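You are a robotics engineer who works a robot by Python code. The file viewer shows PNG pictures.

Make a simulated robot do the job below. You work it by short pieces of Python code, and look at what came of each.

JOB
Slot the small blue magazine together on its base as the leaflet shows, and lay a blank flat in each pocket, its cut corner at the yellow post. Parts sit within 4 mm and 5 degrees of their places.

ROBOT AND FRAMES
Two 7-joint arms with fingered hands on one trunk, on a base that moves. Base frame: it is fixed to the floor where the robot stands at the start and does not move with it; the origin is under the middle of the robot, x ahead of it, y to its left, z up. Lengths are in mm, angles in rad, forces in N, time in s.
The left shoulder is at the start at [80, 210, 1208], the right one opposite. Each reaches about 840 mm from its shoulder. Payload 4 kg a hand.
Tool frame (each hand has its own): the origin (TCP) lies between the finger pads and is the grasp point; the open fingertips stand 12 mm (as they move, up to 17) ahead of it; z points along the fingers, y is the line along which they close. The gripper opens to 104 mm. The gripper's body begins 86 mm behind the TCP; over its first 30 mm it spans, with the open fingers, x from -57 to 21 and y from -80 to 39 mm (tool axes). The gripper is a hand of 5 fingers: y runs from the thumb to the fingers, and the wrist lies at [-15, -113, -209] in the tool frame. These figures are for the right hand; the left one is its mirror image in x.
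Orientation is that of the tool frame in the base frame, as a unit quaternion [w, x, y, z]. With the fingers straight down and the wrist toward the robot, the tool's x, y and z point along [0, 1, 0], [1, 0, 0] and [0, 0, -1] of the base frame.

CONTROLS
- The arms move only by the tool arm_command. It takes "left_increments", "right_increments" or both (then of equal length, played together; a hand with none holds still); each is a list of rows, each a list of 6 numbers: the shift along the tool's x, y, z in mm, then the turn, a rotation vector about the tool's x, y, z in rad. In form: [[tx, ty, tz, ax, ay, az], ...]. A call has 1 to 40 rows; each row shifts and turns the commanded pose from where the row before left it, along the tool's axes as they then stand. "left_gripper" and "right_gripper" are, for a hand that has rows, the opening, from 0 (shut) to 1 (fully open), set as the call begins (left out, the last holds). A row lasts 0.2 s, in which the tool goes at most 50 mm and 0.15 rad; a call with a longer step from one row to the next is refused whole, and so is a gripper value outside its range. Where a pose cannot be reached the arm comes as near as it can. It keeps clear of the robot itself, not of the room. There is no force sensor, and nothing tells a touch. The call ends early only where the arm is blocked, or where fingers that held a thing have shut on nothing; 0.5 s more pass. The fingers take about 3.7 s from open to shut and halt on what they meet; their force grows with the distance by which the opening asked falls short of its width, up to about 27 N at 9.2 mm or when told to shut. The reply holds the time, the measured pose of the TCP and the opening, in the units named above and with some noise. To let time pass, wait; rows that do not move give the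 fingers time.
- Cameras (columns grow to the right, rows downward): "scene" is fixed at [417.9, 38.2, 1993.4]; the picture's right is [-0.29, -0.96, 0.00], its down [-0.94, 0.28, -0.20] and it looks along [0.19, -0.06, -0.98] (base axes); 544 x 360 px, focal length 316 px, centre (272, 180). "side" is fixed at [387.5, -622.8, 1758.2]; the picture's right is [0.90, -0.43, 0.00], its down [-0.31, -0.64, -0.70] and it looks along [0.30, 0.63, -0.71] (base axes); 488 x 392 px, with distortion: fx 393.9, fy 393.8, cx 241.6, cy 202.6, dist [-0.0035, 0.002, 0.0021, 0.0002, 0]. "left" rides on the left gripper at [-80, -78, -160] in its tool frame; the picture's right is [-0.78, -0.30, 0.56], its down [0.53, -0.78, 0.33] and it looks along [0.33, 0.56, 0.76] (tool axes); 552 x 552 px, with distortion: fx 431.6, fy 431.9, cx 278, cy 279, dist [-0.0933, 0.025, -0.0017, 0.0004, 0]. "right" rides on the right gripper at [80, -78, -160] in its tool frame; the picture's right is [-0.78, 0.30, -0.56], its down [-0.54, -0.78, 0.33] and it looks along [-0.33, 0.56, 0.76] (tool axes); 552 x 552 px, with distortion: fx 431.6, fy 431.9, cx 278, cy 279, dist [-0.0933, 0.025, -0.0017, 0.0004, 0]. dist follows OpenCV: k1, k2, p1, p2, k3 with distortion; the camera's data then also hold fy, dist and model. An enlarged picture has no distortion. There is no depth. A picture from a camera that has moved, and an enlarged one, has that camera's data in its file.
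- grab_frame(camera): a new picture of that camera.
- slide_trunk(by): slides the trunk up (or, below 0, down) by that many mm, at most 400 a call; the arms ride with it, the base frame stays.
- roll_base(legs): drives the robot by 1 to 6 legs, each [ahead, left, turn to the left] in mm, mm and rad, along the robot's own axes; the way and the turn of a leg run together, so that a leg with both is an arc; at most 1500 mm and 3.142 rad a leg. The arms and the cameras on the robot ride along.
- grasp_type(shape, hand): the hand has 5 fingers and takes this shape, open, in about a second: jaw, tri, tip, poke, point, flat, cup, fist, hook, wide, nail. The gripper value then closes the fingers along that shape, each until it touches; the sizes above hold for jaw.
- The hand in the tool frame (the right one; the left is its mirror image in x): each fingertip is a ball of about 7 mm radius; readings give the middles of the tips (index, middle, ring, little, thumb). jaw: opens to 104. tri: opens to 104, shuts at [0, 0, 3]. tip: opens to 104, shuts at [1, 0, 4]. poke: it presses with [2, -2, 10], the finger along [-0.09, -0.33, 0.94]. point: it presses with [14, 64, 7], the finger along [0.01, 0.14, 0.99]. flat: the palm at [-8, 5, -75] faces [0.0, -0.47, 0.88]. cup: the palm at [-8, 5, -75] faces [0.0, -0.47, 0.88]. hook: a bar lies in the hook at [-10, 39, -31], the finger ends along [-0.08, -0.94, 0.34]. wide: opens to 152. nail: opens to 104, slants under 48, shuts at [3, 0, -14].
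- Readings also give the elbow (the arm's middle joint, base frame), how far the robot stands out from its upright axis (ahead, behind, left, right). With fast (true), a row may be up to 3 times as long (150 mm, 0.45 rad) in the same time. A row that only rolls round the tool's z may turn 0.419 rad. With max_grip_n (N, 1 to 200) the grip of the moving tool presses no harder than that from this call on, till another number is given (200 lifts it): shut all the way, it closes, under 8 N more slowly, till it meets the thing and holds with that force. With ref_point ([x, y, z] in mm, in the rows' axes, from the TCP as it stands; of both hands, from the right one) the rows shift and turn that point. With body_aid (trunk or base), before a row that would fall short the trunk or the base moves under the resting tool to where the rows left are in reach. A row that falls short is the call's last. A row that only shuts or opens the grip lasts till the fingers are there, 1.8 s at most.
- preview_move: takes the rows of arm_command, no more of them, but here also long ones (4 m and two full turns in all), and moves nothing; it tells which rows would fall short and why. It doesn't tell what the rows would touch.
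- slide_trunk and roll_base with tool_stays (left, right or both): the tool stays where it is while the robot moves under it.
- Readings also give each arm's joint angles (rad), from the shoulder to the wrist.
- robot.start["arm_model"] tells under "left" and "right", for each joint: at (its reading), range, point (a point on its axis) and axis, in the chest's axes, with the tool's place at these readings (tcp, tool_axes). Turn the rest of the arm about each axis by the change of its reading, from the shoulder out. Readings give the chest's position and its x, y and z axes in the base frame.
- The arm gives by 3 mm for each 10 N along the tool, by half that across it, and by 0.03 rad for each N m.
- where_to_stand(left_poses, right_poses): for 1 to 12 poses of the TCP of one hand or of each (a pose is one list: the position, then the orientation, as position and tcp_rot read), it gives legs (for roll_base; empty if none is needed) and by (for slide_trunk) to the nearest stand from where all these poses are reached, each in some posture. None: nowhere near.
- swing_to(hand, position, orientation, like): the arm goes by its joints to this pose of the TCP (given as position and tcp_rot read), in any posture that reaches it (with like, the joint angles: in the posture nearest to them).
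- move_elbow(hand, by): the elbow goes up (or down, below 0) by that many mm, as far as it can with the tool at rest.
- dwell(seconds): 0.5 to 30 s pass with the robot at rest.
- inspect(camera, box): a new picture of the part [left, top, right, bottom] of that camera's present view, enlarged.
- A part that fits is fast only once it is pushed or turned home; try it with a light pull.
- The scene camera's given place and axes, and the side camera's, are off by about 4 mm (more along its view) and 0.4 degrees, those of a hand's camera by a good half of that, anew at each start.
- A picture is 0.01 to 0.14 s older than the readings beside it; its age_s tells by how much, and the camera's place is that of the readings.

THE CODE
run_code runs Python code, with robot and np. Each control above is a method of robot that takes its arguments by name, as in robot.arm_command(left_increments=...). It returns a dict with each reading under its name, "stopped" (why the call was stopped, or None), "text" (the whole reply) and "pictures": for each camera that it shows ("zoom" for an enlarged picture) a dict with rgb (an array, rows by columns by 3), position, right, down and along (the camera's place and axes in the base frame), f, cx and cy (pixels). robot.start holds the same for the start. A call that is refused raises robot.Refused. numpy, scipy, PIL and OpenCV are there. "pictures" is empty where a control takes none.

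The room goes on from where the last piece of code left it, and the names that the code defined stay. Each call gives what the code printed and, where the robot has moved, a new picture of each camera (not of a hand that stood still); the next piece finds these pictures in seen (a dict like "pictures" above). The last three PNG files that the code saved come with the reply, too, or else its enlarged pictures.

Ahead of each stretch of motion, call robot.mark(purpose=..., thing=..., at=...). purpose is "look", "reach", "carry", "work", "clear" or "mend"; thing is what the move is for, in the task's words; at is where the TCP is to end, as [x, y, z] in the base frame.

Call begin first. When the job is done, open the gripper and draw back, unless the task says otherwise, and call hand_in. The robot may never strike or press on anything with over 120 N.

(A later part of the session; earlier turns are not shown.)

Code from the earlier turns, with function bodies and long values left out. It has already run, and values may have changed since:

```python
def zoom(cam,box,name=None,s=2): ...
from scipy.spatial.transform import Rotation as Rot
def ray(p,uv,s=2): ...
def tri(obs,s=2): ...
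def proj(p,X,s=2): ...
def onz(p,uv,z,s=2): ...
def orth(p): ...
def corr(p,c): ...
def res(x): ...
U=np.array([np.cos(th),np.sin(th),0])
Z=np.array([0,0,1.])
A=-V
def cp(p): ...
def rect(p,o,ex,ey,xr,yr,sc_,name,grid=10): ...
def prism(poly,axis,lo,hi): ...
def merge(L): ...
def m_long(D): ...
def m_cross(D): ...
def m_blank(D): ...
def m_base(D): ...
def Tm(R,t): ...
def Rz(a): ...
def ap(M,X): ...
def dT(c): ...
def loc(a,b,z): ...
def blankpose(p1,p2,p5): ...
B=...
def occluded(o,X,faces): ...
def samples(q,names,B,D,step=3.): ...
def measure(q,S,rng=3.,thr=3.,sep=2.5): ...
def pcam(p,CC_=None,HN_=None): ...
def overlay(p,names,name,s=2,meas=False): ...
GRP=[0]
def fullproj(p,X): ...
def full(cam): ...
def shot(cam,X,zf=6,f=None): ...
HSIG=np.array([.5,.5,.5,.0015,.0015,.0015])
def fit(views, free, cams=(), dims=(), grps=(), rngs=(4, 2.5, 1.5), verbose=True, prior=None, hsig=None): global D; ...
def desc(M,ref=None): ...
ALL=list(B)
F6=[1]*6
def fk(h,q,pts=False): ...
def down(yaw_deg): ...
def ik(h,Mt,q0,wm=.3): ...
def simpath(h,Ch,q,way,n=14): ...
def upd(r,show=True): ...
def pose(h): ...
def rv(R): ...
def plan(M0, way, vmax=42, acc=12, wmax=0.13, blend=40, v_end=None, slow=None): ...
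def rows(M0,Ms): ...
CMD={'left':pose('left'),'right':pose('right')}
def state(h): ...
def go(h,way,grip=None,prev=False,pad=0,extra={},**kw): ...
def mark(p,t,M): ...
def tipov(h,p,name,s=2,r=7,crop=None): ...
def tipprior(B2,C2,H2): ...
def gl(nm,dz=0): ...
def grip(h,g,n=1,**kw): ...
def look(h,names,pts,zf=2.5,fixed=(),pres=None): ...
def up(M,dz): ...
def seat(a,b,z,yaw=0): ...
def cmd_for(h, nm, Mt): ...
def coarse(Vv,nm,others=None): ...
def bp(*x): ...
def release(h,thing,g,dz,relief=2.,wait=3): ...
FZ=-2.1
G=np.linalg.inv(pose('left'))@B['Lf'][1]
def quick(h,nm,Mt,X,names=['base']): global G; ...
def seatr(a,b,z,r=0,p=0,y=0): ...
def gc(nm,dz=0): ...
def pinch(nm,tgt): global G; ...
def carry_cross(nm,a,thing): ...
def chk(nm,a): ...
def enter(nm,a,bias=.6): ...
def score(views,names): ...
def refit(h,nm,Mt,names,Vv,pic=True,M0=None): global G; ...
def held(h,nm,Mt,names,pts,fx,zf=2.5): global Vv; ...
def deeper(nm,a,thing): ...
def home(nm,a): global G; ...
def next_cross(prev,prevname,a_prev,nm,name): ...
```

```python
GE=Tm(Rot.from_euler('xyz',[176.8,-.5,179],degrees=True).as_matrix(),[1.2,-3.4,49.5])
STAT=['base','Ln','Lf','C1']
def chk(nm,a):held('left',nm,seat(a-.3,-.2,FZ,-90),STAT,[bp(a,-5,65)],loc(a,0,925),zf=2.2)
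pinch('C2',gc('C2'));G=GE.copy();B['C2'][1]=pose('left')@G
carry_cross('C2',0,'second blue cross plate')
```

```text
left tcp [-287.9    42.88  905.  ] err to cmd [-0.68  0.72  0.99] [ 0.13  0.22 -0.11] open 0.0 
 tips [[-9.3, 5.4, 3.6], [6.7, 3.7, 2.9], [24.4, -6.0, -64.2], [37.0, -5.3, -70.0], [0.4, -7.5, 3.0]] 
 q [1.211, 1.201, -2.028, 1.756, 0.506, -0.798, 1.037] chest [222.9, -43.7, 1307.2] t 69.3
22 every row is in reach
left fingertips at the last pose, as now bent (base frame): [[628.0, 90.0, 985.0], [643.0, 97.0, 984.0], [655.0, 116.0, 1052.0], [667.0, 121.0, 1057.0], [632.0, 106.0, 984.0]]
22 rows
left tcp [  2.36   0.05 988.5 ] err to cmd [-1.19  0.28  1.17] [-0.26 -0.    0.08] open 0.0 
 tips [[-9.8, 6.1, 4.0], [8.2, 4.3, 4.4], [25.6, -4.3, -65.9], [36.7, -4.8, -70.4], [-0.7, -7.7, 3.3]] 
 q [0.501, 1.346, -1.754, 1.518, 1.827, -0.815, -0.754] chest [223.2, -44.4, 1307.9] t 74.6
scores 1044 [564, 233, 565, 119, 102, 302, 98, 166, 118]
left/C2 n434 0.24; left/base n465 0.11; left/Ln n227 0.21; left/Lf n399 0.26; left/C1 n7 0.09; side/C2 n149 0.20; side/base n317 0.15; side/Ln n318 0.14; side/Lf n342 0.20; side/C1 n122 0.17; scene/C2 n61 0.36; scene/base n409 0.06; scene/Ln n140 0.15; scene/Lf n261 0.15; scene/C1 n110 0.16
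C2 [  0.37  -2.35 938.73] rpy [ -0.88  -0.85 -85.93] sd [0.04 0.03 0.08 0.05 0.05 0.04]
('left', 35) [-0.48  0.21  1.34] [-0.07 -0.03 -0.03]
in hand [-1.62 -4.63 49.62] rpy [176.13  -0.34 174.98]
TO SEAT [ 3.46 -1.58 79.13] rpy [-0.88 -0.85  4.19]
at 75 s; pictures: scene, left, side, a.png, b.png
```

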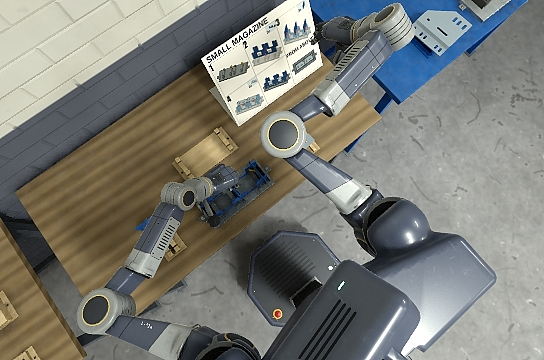

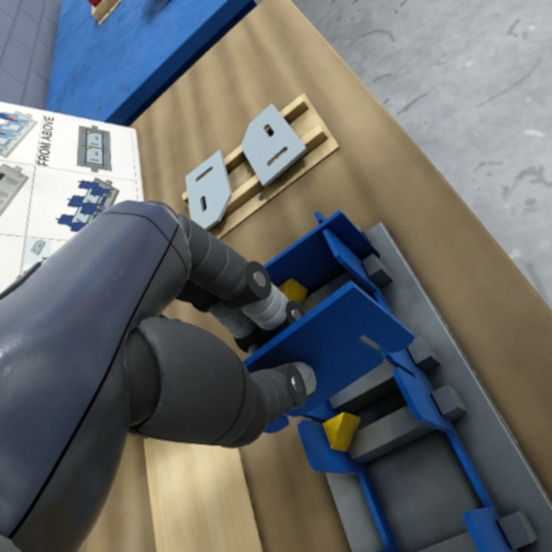

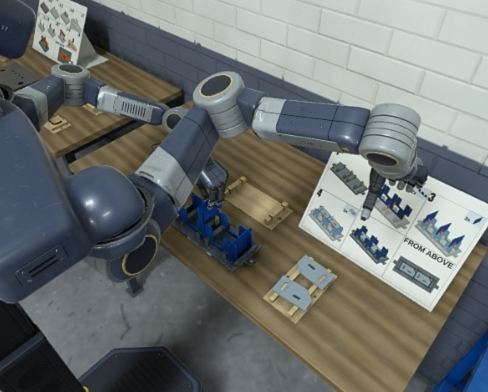

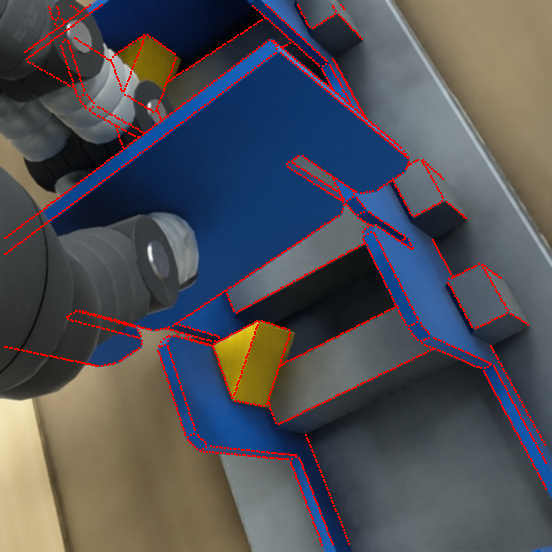

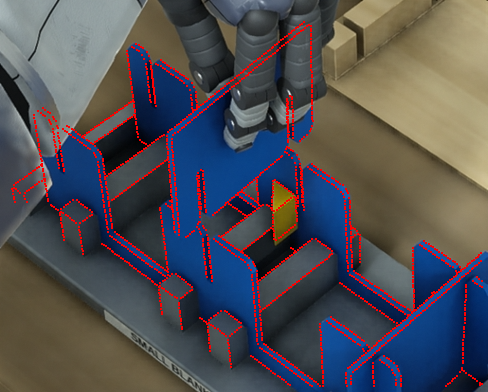

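```python
enter('C2',0)
```

```text
7 rows
left tcp [  4.72   1.35 959.1 ] err to cmd [-0.41 -0.98 -0.25] [-0.13  0.05  0.13] open 0.0 
 tips [[-9.8, 6.1, 4.0], [8.2, 4.3, 4.4], [25.6, -4.3, -65.9], [36.7, -4.8, -70.4], [-0.7, -7.7, 3.3]] 
 q [0.48, 1.271, -1.761, 1.436, 1.85, -0.826, -0.918] chest [222.7, -43.4, 1306.8] t 76.3
scores 888 [474, 274, 474, 477, 392, 477, 309, 156, 288]
left/C2 n347 0.25; left/base n426 0.15; left/Ln n215 0.23; left/Lf n285 0.21; left/C1 n2 0.07; side/C2 n139 0.09; side/base n308 0.15; side/Ln n290 0.13; side/Lf n328 0.20; side/C1 n123 0.20; scene/C2 n52 0.29; scene/base n401 0.06; scene/Ln n131 0.15; scene/Lf n272 0.16; scene/C1 n109 0.16
C2 [  2.05   1.62 910.28] rpy [ -1.52  -0.04 -90.08] sd [0.04 0.04 0.07 0.05 0.06 0.05]
('left', 36) [-1.87  0.41  0.54] [ 0.03  0.05 -0.09]
in hand [-0.07 -5.95 48.53] rpy [174.64  -0.18 174.99]
TO SEAT [-0.51  0.09 50.68] rpy [-1.52 -0.04  0.04]
at 76 s; pictures: scene, left, side, a.png, b.png
```

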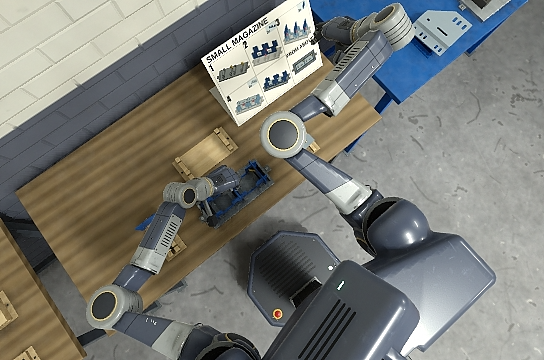

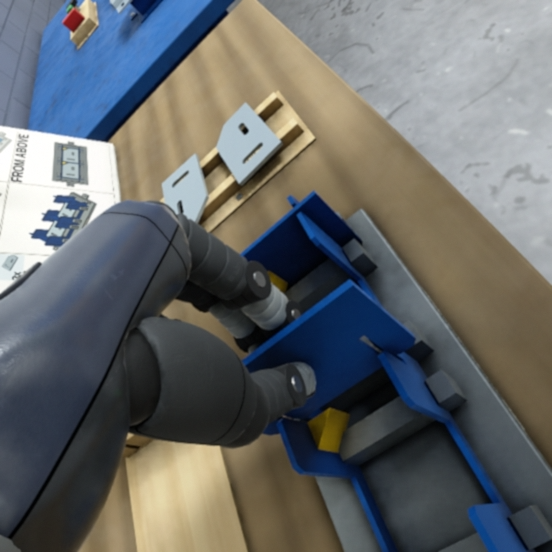

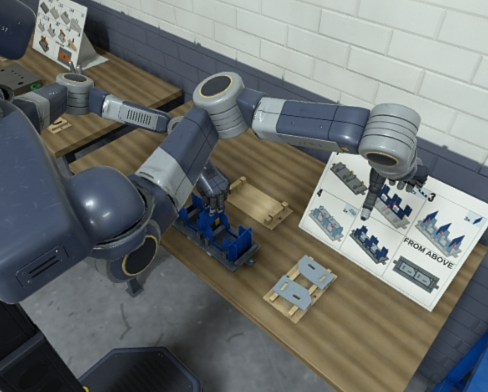

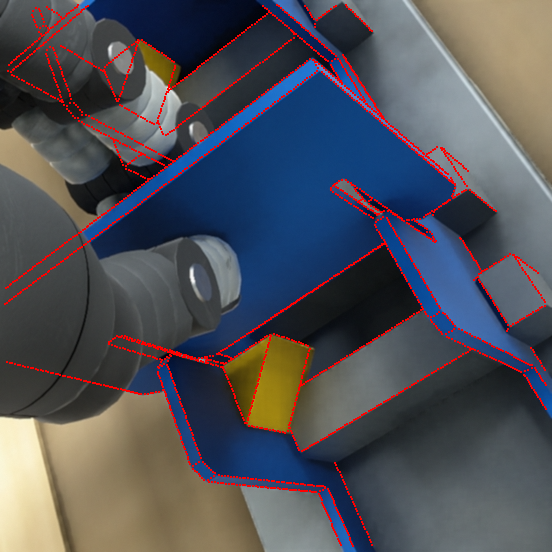

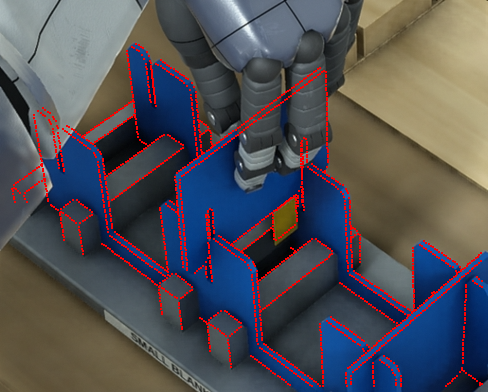

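```python
def finish(nm,a,name):
    deeper(nm,a,name)
    m=np.linalg.inv(seat(a,0,FZ,-90))@B[nm][1]
    if abs(m[2,3]-24)<3 and np.abs(m[:2,3]).max()<1.5:home(nm,a)
finish('C2',0,'second blue cross plate')
```

```text
6 rows
left tcp [  3.92   0.71 933.7 ] err to cmd [-0.12 -1.08  0.88] [ 0.22  0.18 -0.27] open 0.0 
 tips [[-9.8, 6.1, 4.0], [8.2, 4.3, 4.4], [25.6, -4.3, -65.9], [36.7, -4.8, -70.4], [-0.7, -7.7, 3.3]] 
 q [0.492, 1.199, -1.782, 1.398, 1.848, -0.794, -1.007] chest [223.5, -45.0, 1309.5] t 78.0
scores 624 [301, 30, 317, 217, 301, 301, 427, 427, 427]
left/C2 n320 0.17; left/base n350 0.31; left/Ln n151 0.44; left/Lf n285 0.23; side/C2 n130 0.28; side/base n248 0.13; side/Ln n280 0.44; side/Lf n339 0.27; side/C1 n124 0.20; scene/C2 n26 0.22; scene/base n389 0.07; scene/Ln n91 0.27; scene/Lf n278 0.18; scene/C1 n109 0.16
C2 [  2.68   0.81 884.35] rpy [  0.74   0.75 -90.2 ] sd [0.06 0.05 0.07 0.05 0.07 0.07]
('left', 37) [-2.07  1.   -0.02] [ 0.08  0.13 -0.07]
in hand [-0.56 -5.71 49.03] rpy [175.51  -0.6  174.71]
TO SEAT [ 0.3   0.73 24.75] rpy [ 0.74  0.75 -0.08]
6 rows
left tcp [  3.15   2.53 909.6 ] err to cmd [-0.89  0.75  4.53] [ 0.19  0.07 -0.16] open 0.0 
 tips [[-9.8, 6.1, 4.0], [8.2, 4.3, 4.4], [25.6, -4.3, -65.9], [36.7, -4.8, -70.4], [-0.7, -7.7, 3.3]] 
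 q [0.483, 1.134, -1.785, 1.337, 1.834, -0.785, -1.066] chest [221.9, -44.9, 1308.9] t 79.5
scores 739 [314, 30, 191, 314, 314, 314, 314, 185, 250]
left/C2 n210 0.27; left/base n280 0.25; left/Ln n112 0.21; left/Lf n417 0.29; side/C2 n102 0.14; side/base n259 0.13; side/Ln n256 0.15; side/Lf n363 0.14; side/C1 n123 0.19; scene/C2 n21 0.34; scene/base n383 0.07; scene/Ln n86 0.13; scene/Lf n272 0.18; scene/C1 n110 0.17
C2 [  1.69   1.22 859.49] rpy [ -0.01   0.05 -90.14] sd [0.09 0.17 0.09 0.12 0.09 0.14]
('left', 38) [-1.15  0.96  1.22] [ 0.08 -0.13  0.02]
in hand [-1.99 -5.96 49.76] rpy [174.65   0.07 174.71]
TO SEAT [-0.1  -0.27 -0.11] rpy [-0.01  0.05 -0.03]
at 80 s; pictures: scene, left, side, a.png, b.png
```

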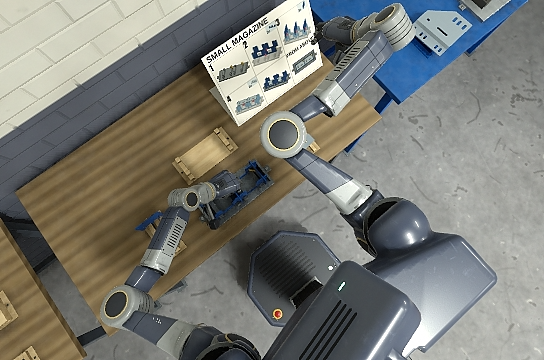

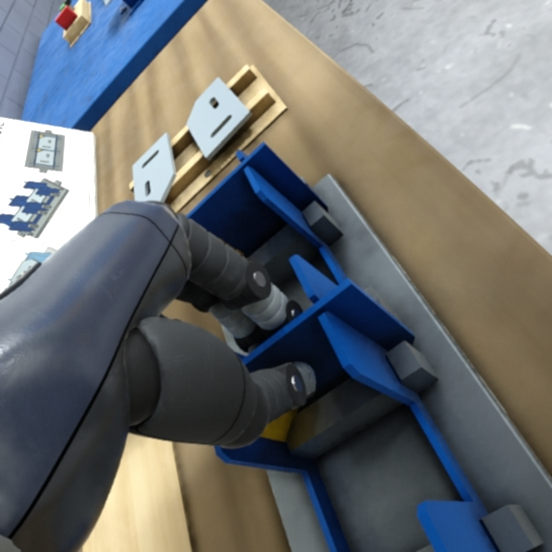

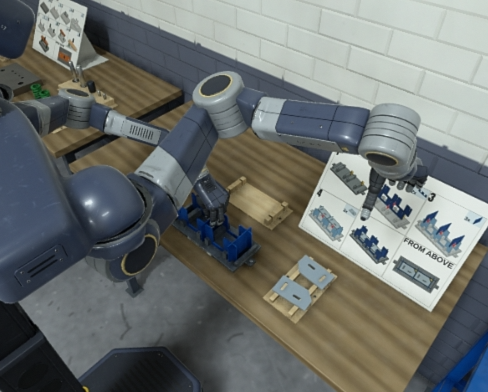

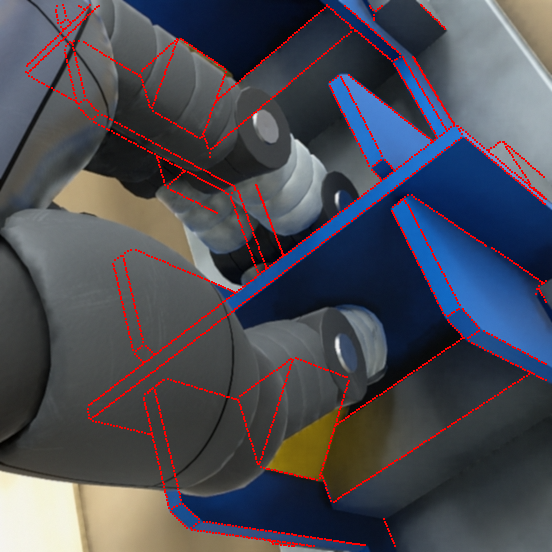

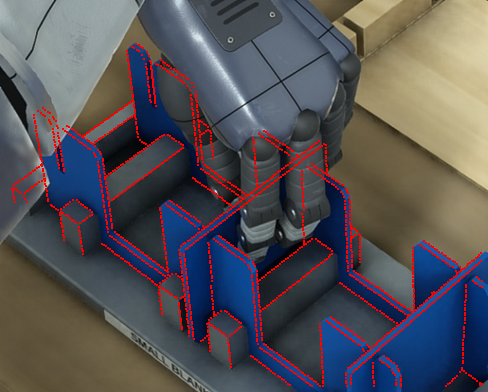

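```python
next_cross('C2','second blue cross plate',0,'C3','third blue cross plate')
```

```text
left tcp [  2.17   2.5  954.  ] err to cmd [-1.87  0.71  0.93] [ 0.08  0.09 -0.16] open 24.3 
 tips [[-8.8, 20.5, 4.2], [8.9, 20.3, 4.1], [25.0, -7.0, -56.0], [36.7, -9.0, -61.7], [0.5, -20.2, 2.5]] 
 q [0.499, 1.237, -1.761, 1.429, 1.855, -0.817, -0.969] chest [223.5, -44.0, 1309.9] t 81.4
20 rows
left tcp [-287.96   99.79  904.2 ] err to cmd [-0.42 -1.7   0.21] [0.   0.   0.14] open 24.3 
 tips [[-8.8, 20.5, 4.2], [8.9, 20.3, 4.1], [25.0, -7.0, -56.0], [36.1, -8.2, -62.2], [0.5, -20.2, 2.5]] 
 q [1.047, 1.216, -1.934, 1.55, 0.651, -0.754, 0.951] chest [223.0, -43.1, 1307.7] t 86.0
left/C3 n279 0.18; side/Ln n425 0.10; side/Lf n440 0.15; side/base n372 0.14; side/C2 n177 0.14; scene/Ln n270 0.18; scene/Lf n271 0.18; scene/base n476 0.06; scene/C2 n55 0.16
Ln [  2.05  32.19 859.51] rpy [ 0.02 -0.01 -0.05] sd [0.07 0.06 0.11 0.05 0.06 0.02]
Lf [  1.98 -29.85 859.5 ] rpy [ 0.    0.01 -0.06] sd [0.07 0.06 0.11 0.05 0.07 0.02]
C2 [  1.77   1.07 859.79] rpy [ -0.01   0.06 -90.09] sd [0.19 0.18 0.17 0.15 0.21 0.11]
('left', 40) [0.18 0.56 0.58] [0.01 0.03 0.06]
in hand [-0.37  2.27 49.71] rpy [-179.92   -0.06 -179.87]
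Ln seat [-0.26 -0.12 -0.09] rpy [ 0.02 -0.01  0.07]
Lf seat [-0.21 -0.17 -0.1 ] rpy [0.   0.01 0.05]
C2 seat [ 0.24 -0.48  0.19] rpy [-0.01  0.06  0.02]
at 86 s; pictures: scene, left, side, a.png, b.png
```

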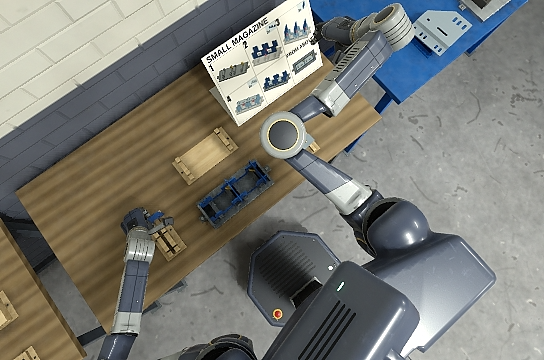

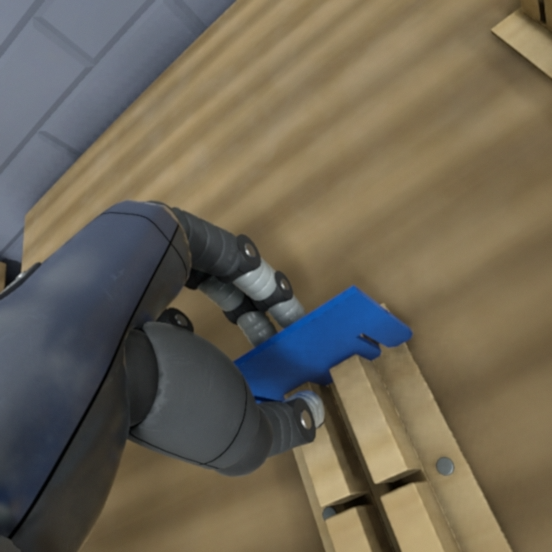

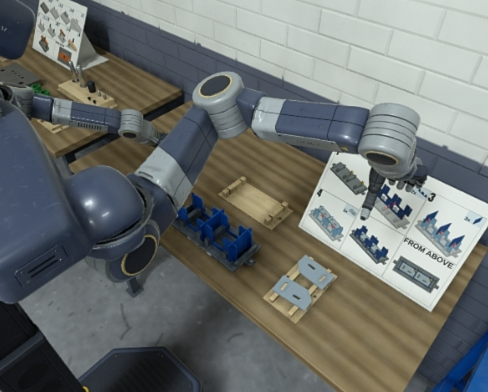

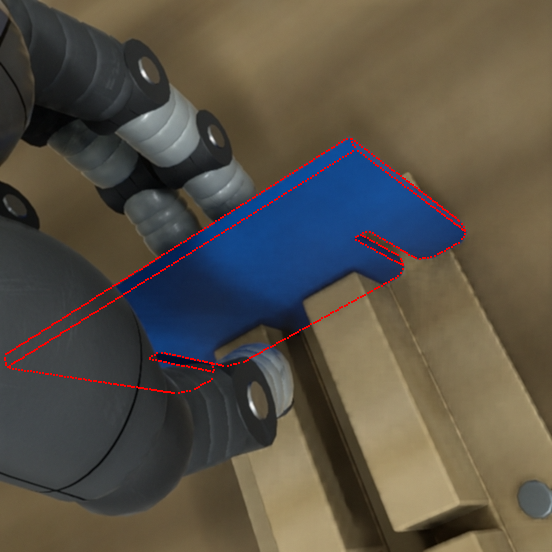

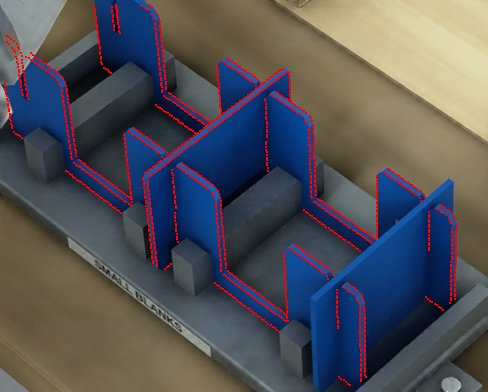

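```python
GE=Tm(Rot.from_euler('xyz',[176.2,-.5,177.5],degrees=True).as_matrix(),[0,-4.2,49.5])
STAT=['base','Ln','Lf','C1','C2']
pinch('C3',gc('C3'));G=GE.copy();B['C3'][1]=pose('left')@G
carry_cross('C3',-106,'third blue cross plate')
```

```text
left tcp [-287.66  102.91  904.8 ] err to cmd [-0.46 -0.34  0.81] [0.1  0.06 0.14] open 0.0 
 tips [[-9.6, 5.2, 4.7], [8.8, 6.0, 3.2], [24.4, -7.8, -62.3], [35.9, -8.2, -67.0], [0.3, -8.0, 2.8]] 
 q [1.04, 1.216, -1.93, 1.541, 0.654, -0.752, 0.948] chest [223.2, -43.0, 1307.7] t 87.9
22 every row is in reach
left fingertips at the last pose, as now bent (base frame): [[590.0, 189.0, 984.0], [608.0, 195.0, 985.0], [618.0, 216.0, 1049.0], [628.0, 221.0, 1054.0], [595.0, 205.0, 984.0]]
22 rows
left tcp [-104.19    3.77  988.2 ] err to cmd [-1.81  1.66  0.65] [-0.14 -0.02  0.11] open 0.0 
 tips [[-8.6, 4.0, 3.6], [9.0, 5.9, 4.4], [24.9, -4.3, -66.9], [36.5, -6.5, -70.8], [0.3, -8.0, 2.8]] 
 q [0.81, 1.286, -1.709, 1.562, 1.892, -1.005, -1.044] chest [223.4, -43.3, 1308.0] t 92.9
scores 802 [434, 168, 184, 174, 279, 206, 434, 262, 282]
left/C3 n370 0.24; left/base n480 0.19; left/Ln n124 0.21; left/Lf n255 0.18; left/C2 n13 0.54; side/C3 n61 0.13; side/base n175 0.15; side/Ln n239 0.13; side/Lf n218 0.27; side/C2 n135 0.19; scene/C3 n71 0.19; scene/base n303 0.09; scene/Ln n118 0.20; scene/Lf n199 0.17; scene/C2 n54 0.15
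C3 [-104.63    0.82  938.62] rpy [ -0.46  -0.78 -95.58] sd [0.05 0.04 0.09 0.05 0.06 0.06]
('left', 42) [-1.26  0.49  0.57] [0.08 0.03 0.02]
in hand [-2.52 -3.54 49.48] rpy [ 175.77    0.44 -177.12]
TO SEAT [ 0.51 -0.59 79.03] rpy [-0.46 -0.78 -5.46]
at 93 s; pictures: scene, left, side, a.png, b.png
```

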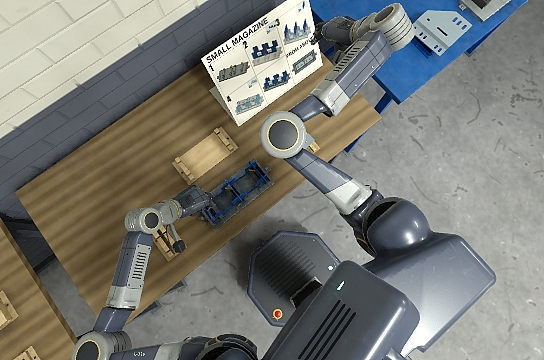

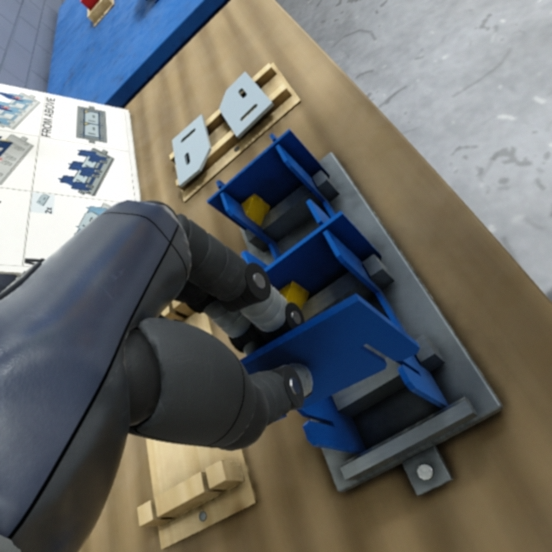

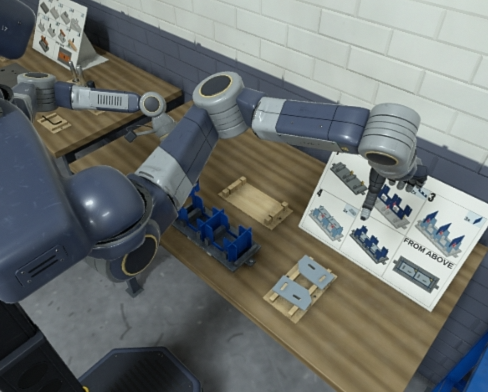

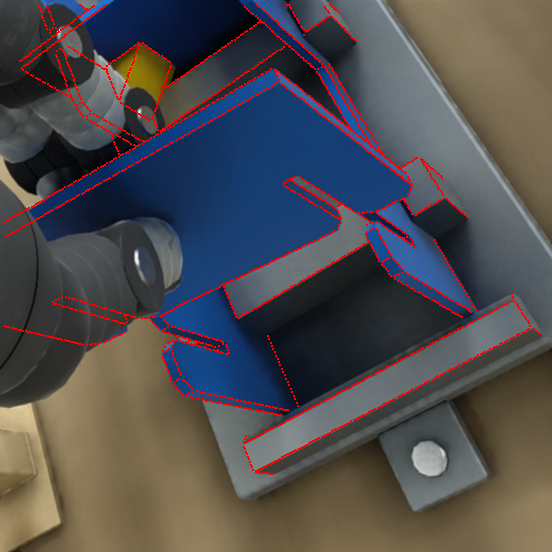

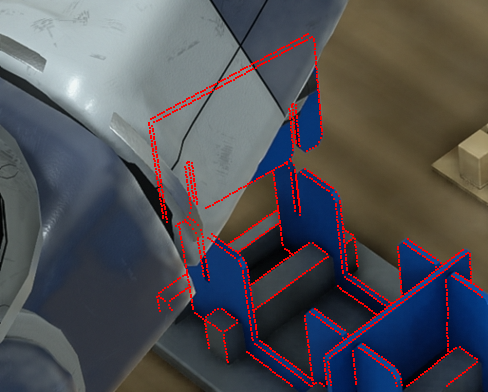

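```python
go('left',[cmd_for('left','C3',seat(-106.3,-.2,72,-91.2)),cmd_for('left','C3',seat(-106.3,-.2,49,-91))],vmax=7,acc=6,wmax=.03,blend=3);chk('C3',-106)
```

```text
7 rows
left tcp [-104.18   -0.44  959.6 ] err to cmd [-1.74 -2.42 -0.06] [-0.09 -0.05 -0.24] open 0.0 
 tips [[-8.6, 4.0, 3.6], [10.3, 5.7, 4.5], [24.9, -4.3, -66.9], [36.5, -6.5, -70.8], [0.3, -8.0, 2.8]] 
 q [0.845, 1.23, -1.77, 1.571, 1.829, -0.906, -1.021] chest [223.2, -44.1, 1307.9] t 94.6
scores 693 [274, 140, 199, 245, 245, 244, 409, 118, 244]
left/C3 n355 0.28; left/base n426 0.11; left/Ln n100 0.24; left/Lf n272 0.22; left/C2 n1 1.05; side/C3 n24 0.41; side/base n153 0.17; side/Ln n206 0.13; side/Lf n218 0.57; side/C2 n134 0.18; scene/C3 n65 0.21; scene/base n282 0.09; scene/Ln n106 0.20; scene/Lf n199 0.26; scene/C2 n54 0.15
C3 [-104.69    0.82  910.57] rpy [  0.19   0.03 -91.27] sd [0.05 0.05 0.11 0.05 0.06 0.07]
('left', 43) [-1.76  1.59  0.23] [ 0.18  0.13 -0.12]
in hand [ 1.03 -4.13 48.86] rpy [ 175.93    0.45 -177.32]
TO SEAT [ 0.51 -0.64 50.98] rpy [ 0.19  0.03 -1.15]
at 95 s; pictures: scene, left, side, a.png, b.png
```

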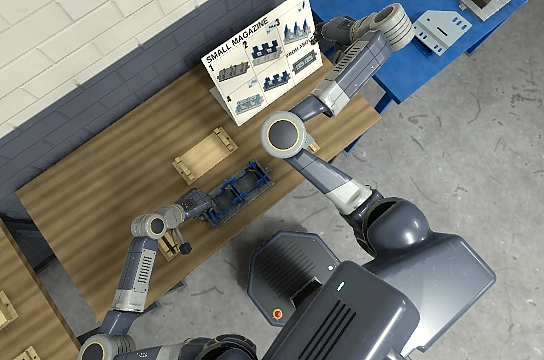

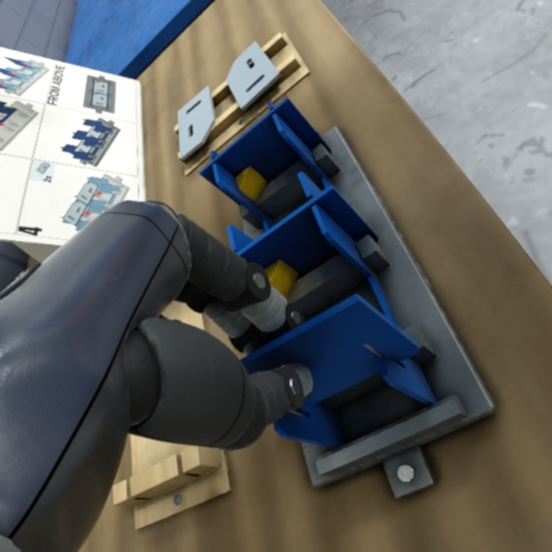

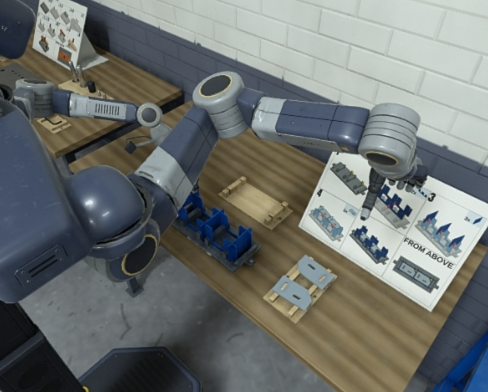

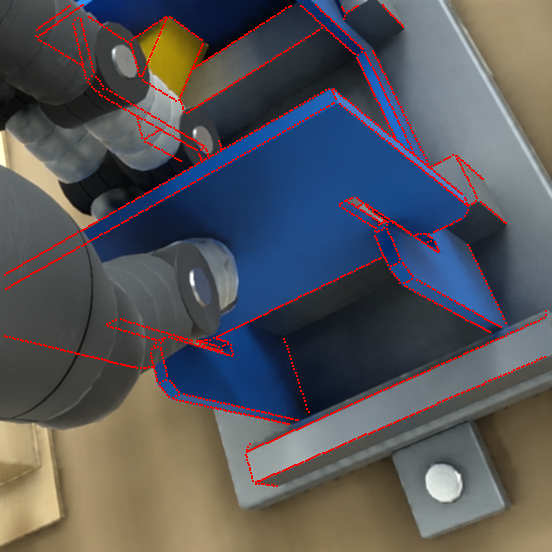

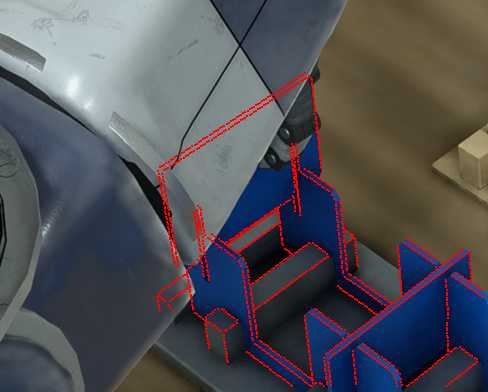

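```python
finish('C3',-106,'third blue cross plate')
```

```text
6 rows
left tcp [-102.27    2.13  932.5 ] err to cmd [-0.96 -0.39 -0.28] [0.07 0.19 0.12] open 0.0 
 tips [[-8.0, 3.6, 4.4], [9.3, 6.8, 2.9], [24.9, -4.3, -66.9], [36.5, -6.5, -70.8], [0.3, -8.0, 2.8]] 
 q [0.838, 1.182, -1.812, 1.531, 1.791, -0.853, -1.031] chest [223.1, -44.2, 1308.1] t 96.2
scores 631 [301, 52, 174, 182, 301, 301, 233, 396, 301]
left/C3 n352 0.19; left/base n406 0.30; left/Ln n82 0.21; left/Lf n332 0.45; side/C3 n25 0.28; side/base n127 0.21; side/Ln n172 1.02; side/Lf n119 0.39; side/C2 n136 0.31; scene/C3 n57 0.20; scene/base n268 0.09; scene/Ln n100 0.53; scene/Lf n131 0.35; scene/C2 n54 0.15
C3 [-103.54    1.79  883.05] rpy [  0.07   0.79 -89.64] sd [0.06 0.05 0.1  0.05 0.06 0.06]
('left', 44) [ 2.83 -0.68  0.15] [-0.29 -0.67  0.5 ]
in hand [-0.65 -4.6  49.25] rpy [ 176.24   -0.18 -177.39]
TO SEAT [-0.46  0.5  23.46] rpy [0.07 0.79 0.48]
5 rows
left tcp [-102.72    2.09  908.3 ] err to cmd [-1.41 -0.43  1.97] [ 0.15 -0.06  0.12] open 0.0 
 tips [[-8.0, 3.6, 4.4], [9.3, 6.8, 2.9], [24.9, -4.3, -66.9], [36.5, -6.5, -70.8], [0.3, -8.0, 2.8]] 
 q [0.831, 1.138, -1.843, 1.484, 1.785, -0.824, -1.082] chest [221.5, -44.7, 1307.6] t 97.6
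scores 677 [333, 7, 334, 333, 226, 333, 179, 170, 169]
left/C3 n293 0.24; left/base n330 0.18; left/Ln n67 0.12; left/Lf n386 0.32; side/C3 n26 0.20; side/base n133 0.20; side/Ln n163 0.11; side/Lf n187 0.18; side/C2 n136 0.56; scene/C3 n53 0.19; scene/base n260 0.09; scene/Ln n99 0.19; scene/Lf n198 0.16; scene/C2 n54 0.41
C3 [-103.47    1.65  859.39] rpy [ -0.04   0.03 -90.06] sd [0.08 0.06 0.14 0.07 0.08 0.09]
('left', 45) [-0.93  0.98  1.26] [ 0.17 -0.02  0.09]
in hand [-0.83 -4.27 48.73] rpy [ 175.89    0.68 -177.03]
TO SEAT [-0.32  0.58 -0.21] rpy [-0.04  0.03  0.06]
at 98 s; pictures: scene, left, side, a.png, b.png
```

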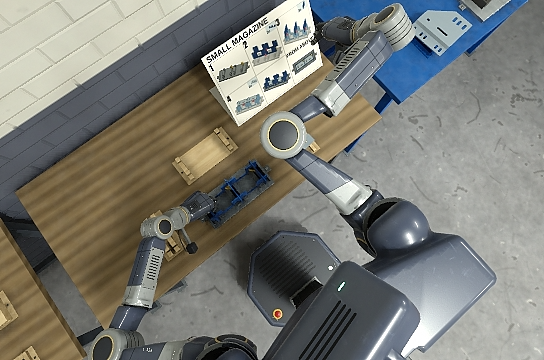

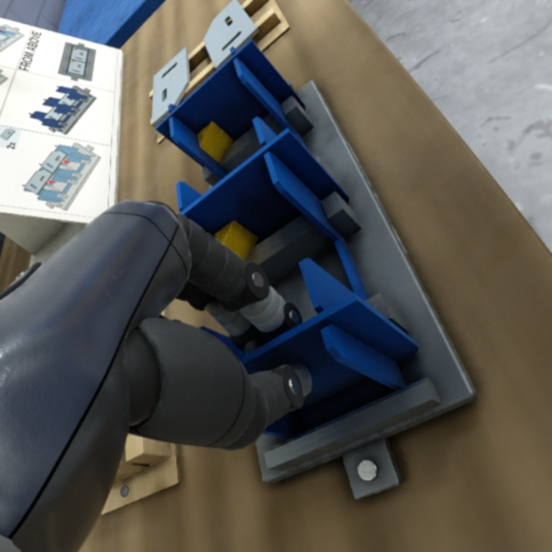

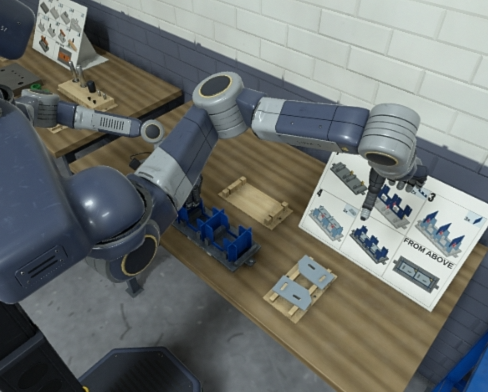

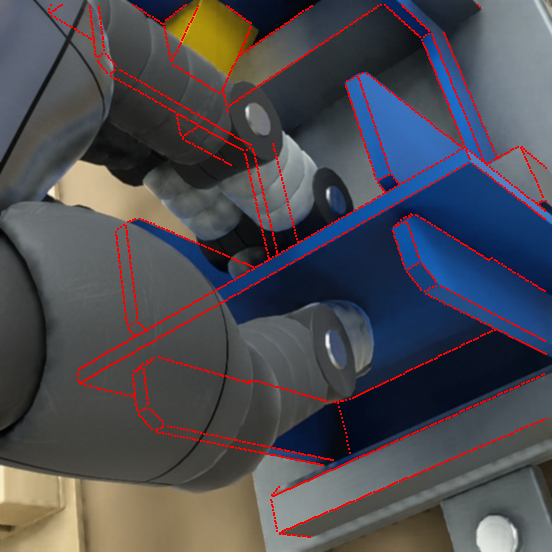

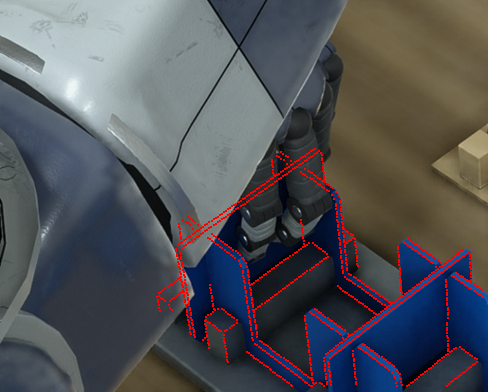

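```python
M0=CMD['left'];M1=up(M0,2);Mp=Tm(down(-85),loc(-290,55,1040));mark('clear','third blue cross plate',Mp)
Ms=[M1]*3+plan(M1,[up(M0,75),Mp],vmax=35,acc=10,blend=30,slow=[(0,25,15)])
rw=rows(M0,Ms);r=robot.preview_move(left_increments=rw);print(r['text'])
if 'every row is in reach' in r['text']:
    r=upd(robot.arm_command(left_increments=rw,left_gripper=.3));CMD['left']=Mp;state('left')
STAT=['base','Ln','Lf','C1','C2','C3']
fl=full('left')
Vv=[(shot('left',loc(0,0,890),3,fl),STAT,ALL)]+[(shot(c,loc(a,0,890)),STAT,ALL) for c in('side','scene') for a in(-30,30)]
fit(Vv,{k:F6 for k in STAT[1:]},grps=[('left',GRP[0])],rngs=(6,4,2,1.5),hsig=HSIG*2,verbose=False)
SEATS={'Ln':seat(0,31,FZ),'Lf':seat(0,-31,FZ),'C1':seat(106,0,FZ,-90),'C2':seat(0,0,FZ,-90),'C3':seat(-106,0,FZ,-90)}
for k in SEATS:print(k,desc(B[k][1],SEATS[k]))
overlay(Vv[0][0],STAT,'a.png')
CMD['right']=pose('right')
def rp(a,b,z,y):return Tm(down(y),loc(a,b,z))
def pv(way):
    try:r=robot.preview_move(right_increments=rows(CMD['right'],[rp(*w) for w in way]));print(r['text'].split('right fingertips')[0])
    except robot.Refused as e:print('refused',e)
for p1 in(-51,55):
    w=[(303,-5,930,4),(303,-5,871,4),(303,-5,960,4),(p1,1,960,0),(p1,1,889,0)]
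    print('first',p1);pv(w)
    p2=4-p1;w+=[(p1,1,970,0),(304,83,960,-4),(304,83,871,-4),(304,83,970,-4)]
    for sg in(1,-1):
        print(' second',p2,sg);pv(w+[(304+(p2-304)*t,83*(1-t),970,sg*180*t) for t in(.25,.5,.75,1)]+[(p2,1,889,sg*180)])
```

```text
every row is in reach
left fingertips at the last pose, as now bent (base frame): [[571.0, 384.0, 1037.0], [587.0, 390.0, 1038.0], [596.0, 406.0, 1107.0], [606.0, 413.0, 1112.0], [572.0, 398.0, 1038.0]]
left tcp [-290.47   54.07 1039.7 ] err to cmd [-0.47 -0.93 -0.3 ] [-0.23  0.03 -0.06] open 31.3 
 tips [[-8.8, 23.3, 3.8], [7.9, 22.6, 4.3], [25.4, -6.5, -55.2], [36.4, -8.1, -61.8], [0.1, -23.9, 2.7]] 
 q [1.044, 1.421, -1.581, 1.286, 2.056, -1.332, -1.333] chest [223.1, -43.8, 1307.9] t 101.6
Ln [-0.15 -0.1   0.11] rpy [ 0.03 -0.    0.01]
Lf [-0.03 -0.16  0.12] rpy [0.03 0.01 0.07]
C1 [-0.29 -0.19  0.08] rpy [-0.04  0.11  0.7 ]
C2 [-0.17 -0.56  0.13] rpy [-0.18  0.05  0.02]
C3 [-0.01  0.34  0.11] rpy [0.03 0.05 0.19]
first -51
every row is in reach

 second 55 1
right hand would fall short: row 13, 14 (row 13: joint 6, 7 at its end (1 is at the shoulder); short by 49.0 mm and 0.593 rad; another posture of the arm reaches the last pose; with body_aid the robot looks for a place from which the rows are in reach)

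 second 55 -1
every row is in reach

first 55
every row is in reach

 second -51 1
every row is in reach

 second -51 -1
right hand would fall short: row 13, 14 (row 13: joint 6, 7 at its end (1 is at the shoulder); short by 29.0 mm and 0.262 rad; another posture of the arm reaches the last pose; with body_aid the robot looks for a place from which the rows are in reach)
at 102 s; pictures: scene, left, side, a.png
```

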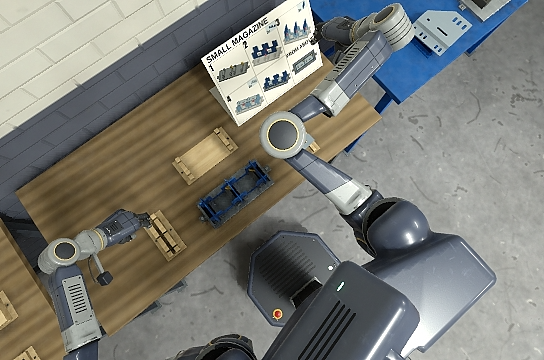

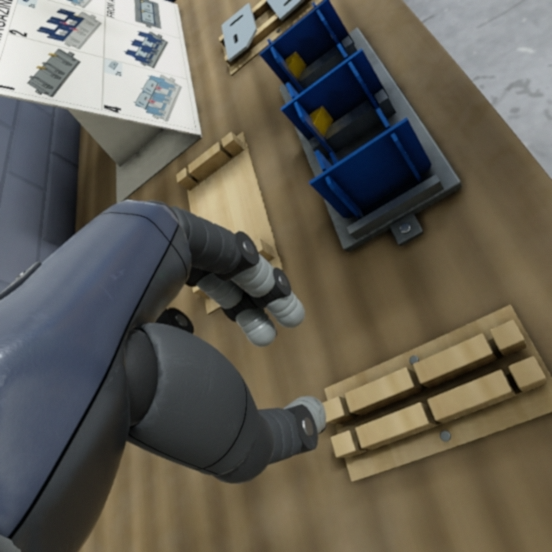

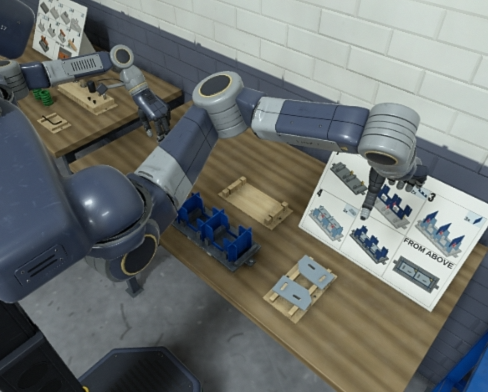

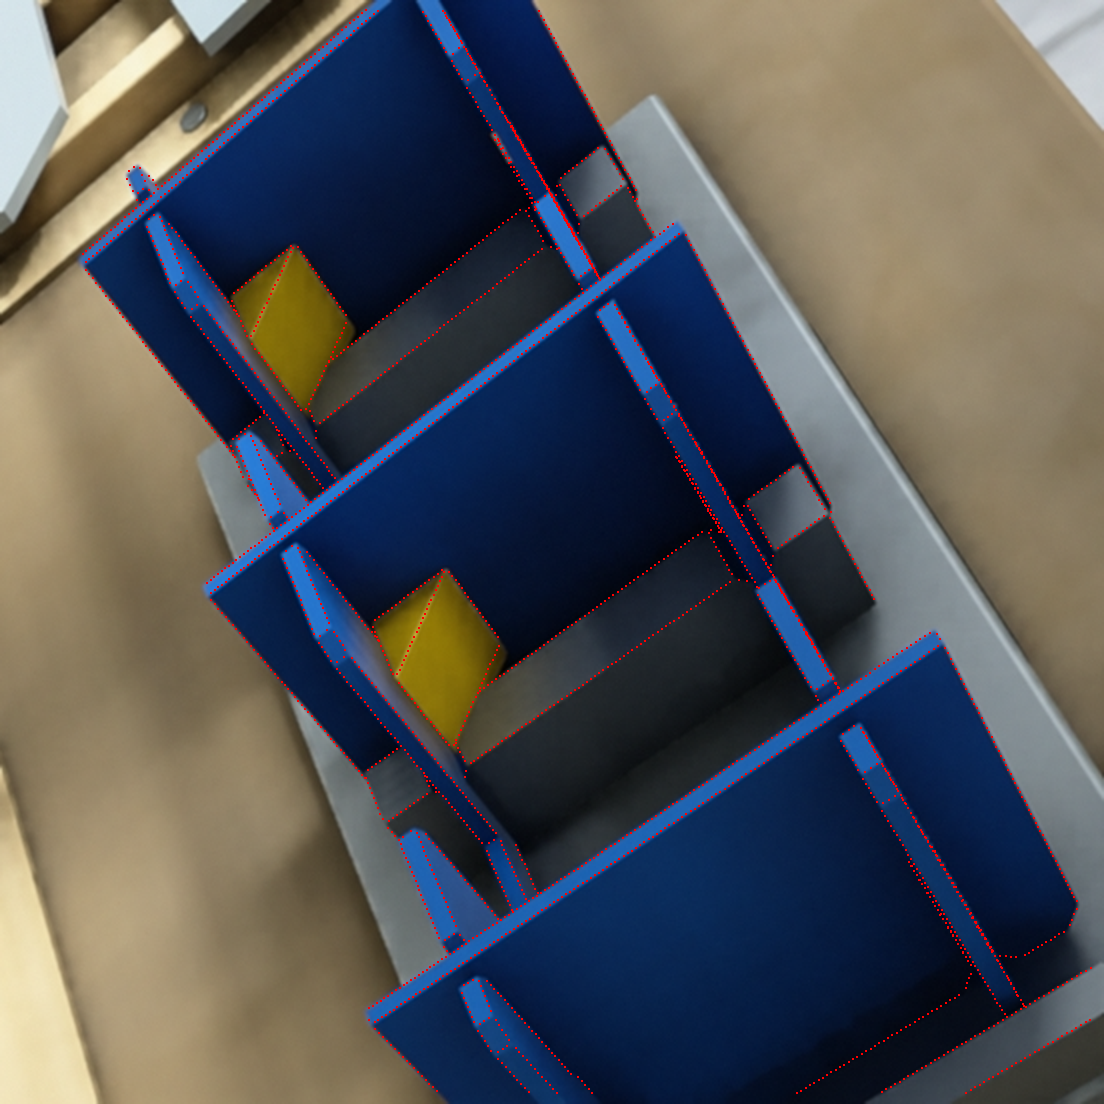

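```python
for p1,sg in((-51,-1),(55,1)):
    w=[(303,-5,930,4),(303,-5,871,4),(303,-5,960,4),(p1,1,960,0),(p1,1,889,0)]
    p2=4-p1;w+=[(p1,1,970,0),(304,83,960,-4),(304,83,871,-4),(304,83,970,-4)]
    print(' second',p2,sg);pv(w+[(304+(p2-304)*t,83*(1-t),970,sg*180*t) for t in(.25,.5,.75,1)]+[(p2,1,940,sg*(180+e)) for e in(0,4,8,12,16,20,25)])
```

```text
second 55 -1
right hand would fall short: row 16, 17, 18, 19, 20 (row 16: joint 7 at its end (1 is at the shoulder); short by 0.0 mm and 0.07 rad; another posture of the arm reaches the last pose; with body_aid the robot looks for a place from which the rows are in reach)

 second -51 1
right hand would fall short: row 17, 18, 19, 20 (row 17: joint 6, 7 at its end (1 is at the shoulder); short by 2.0 mm and 0.087 rad; another posture of the arm reaches the last pose; with body_aid the robot looks for a place from which the rows are in reach)
at 102 s; pictures: scene, side
```

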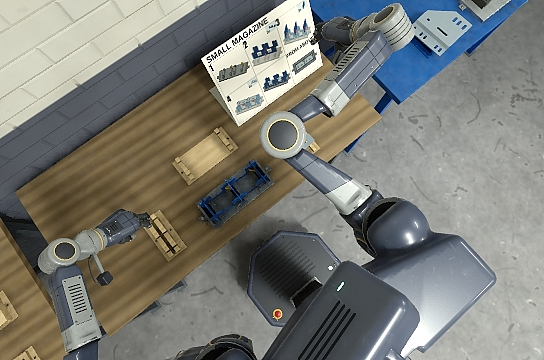

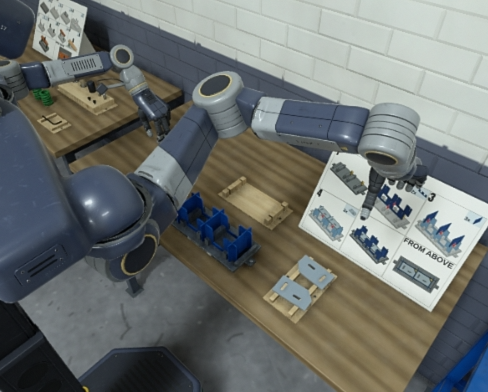

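```python
def yaw_of(M):return np.degrees(np.arctan2(M[:3,0]@U,M[:3,0]@A))
def gk(nm,dz=0):
    y=yaw_of(B[nm][1]);y=y-180 if abs(y)>90 else y
    return Tm(down(y),ap(B[nm][1],[-1,0,1.0+dz]))
mark('reach','near blank',gk('Kn'))
upd(robot.grasp_type(shape='tri',hand='right'));CMD['right']=pose('right')
r=go('right',[gk('Kn',110),gk('Kn',32)],grip=.68,blend=50)
fr=full('right')
pR=shot('right',pose('right')[:3,3],1.9,fr);pS2=shot('side',pose('right')[:3,3]+10*Z);pL2=shot('left',pose('right')[:3,3],6)
V3=[(shot('right',loc(303,30,870),1.8,fr),['Kn','Kf'],ALL)]
fit(V3,{},grps=[('right',GRP[0])],rngs=(12,8,4,2,1.5),hsig=HSIG*4)
tipov('right',pR,'a.png');tipov('right',pS2,'b.png',s=3);overlay(V3[0][0],['Kn','Kf'],'c.png',s=1)
```

```text
13 rows
right tcp [304.65  -7.62 901.8 ] err to cmd [ 2.15 -2.46 -0.55] [ 0.07 -0.09 -0.09] open 69.5 
 tips [[8.6, 42.1, 3.5], [-8.5, 42.2, 4.1], [-24.7, -7.2, -55.4], [-35.8, -8.1, -61.7], [0.1, -43.7, 4.1]] 
 q [-0.466, 1.21, 2.084, 1.813, -0.387, -1.306, -1.836] chest [222.8, -43.4, 1307.9] t 106.2
right/Kn n182 0.06; right/Kf n158 0.06
('right', 48) [-1.19 -0.24  0.36] [-0.05 -0.19  0.03]
at 106 s; pictures: scene, right, side, a.png, b.png, c.png
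```

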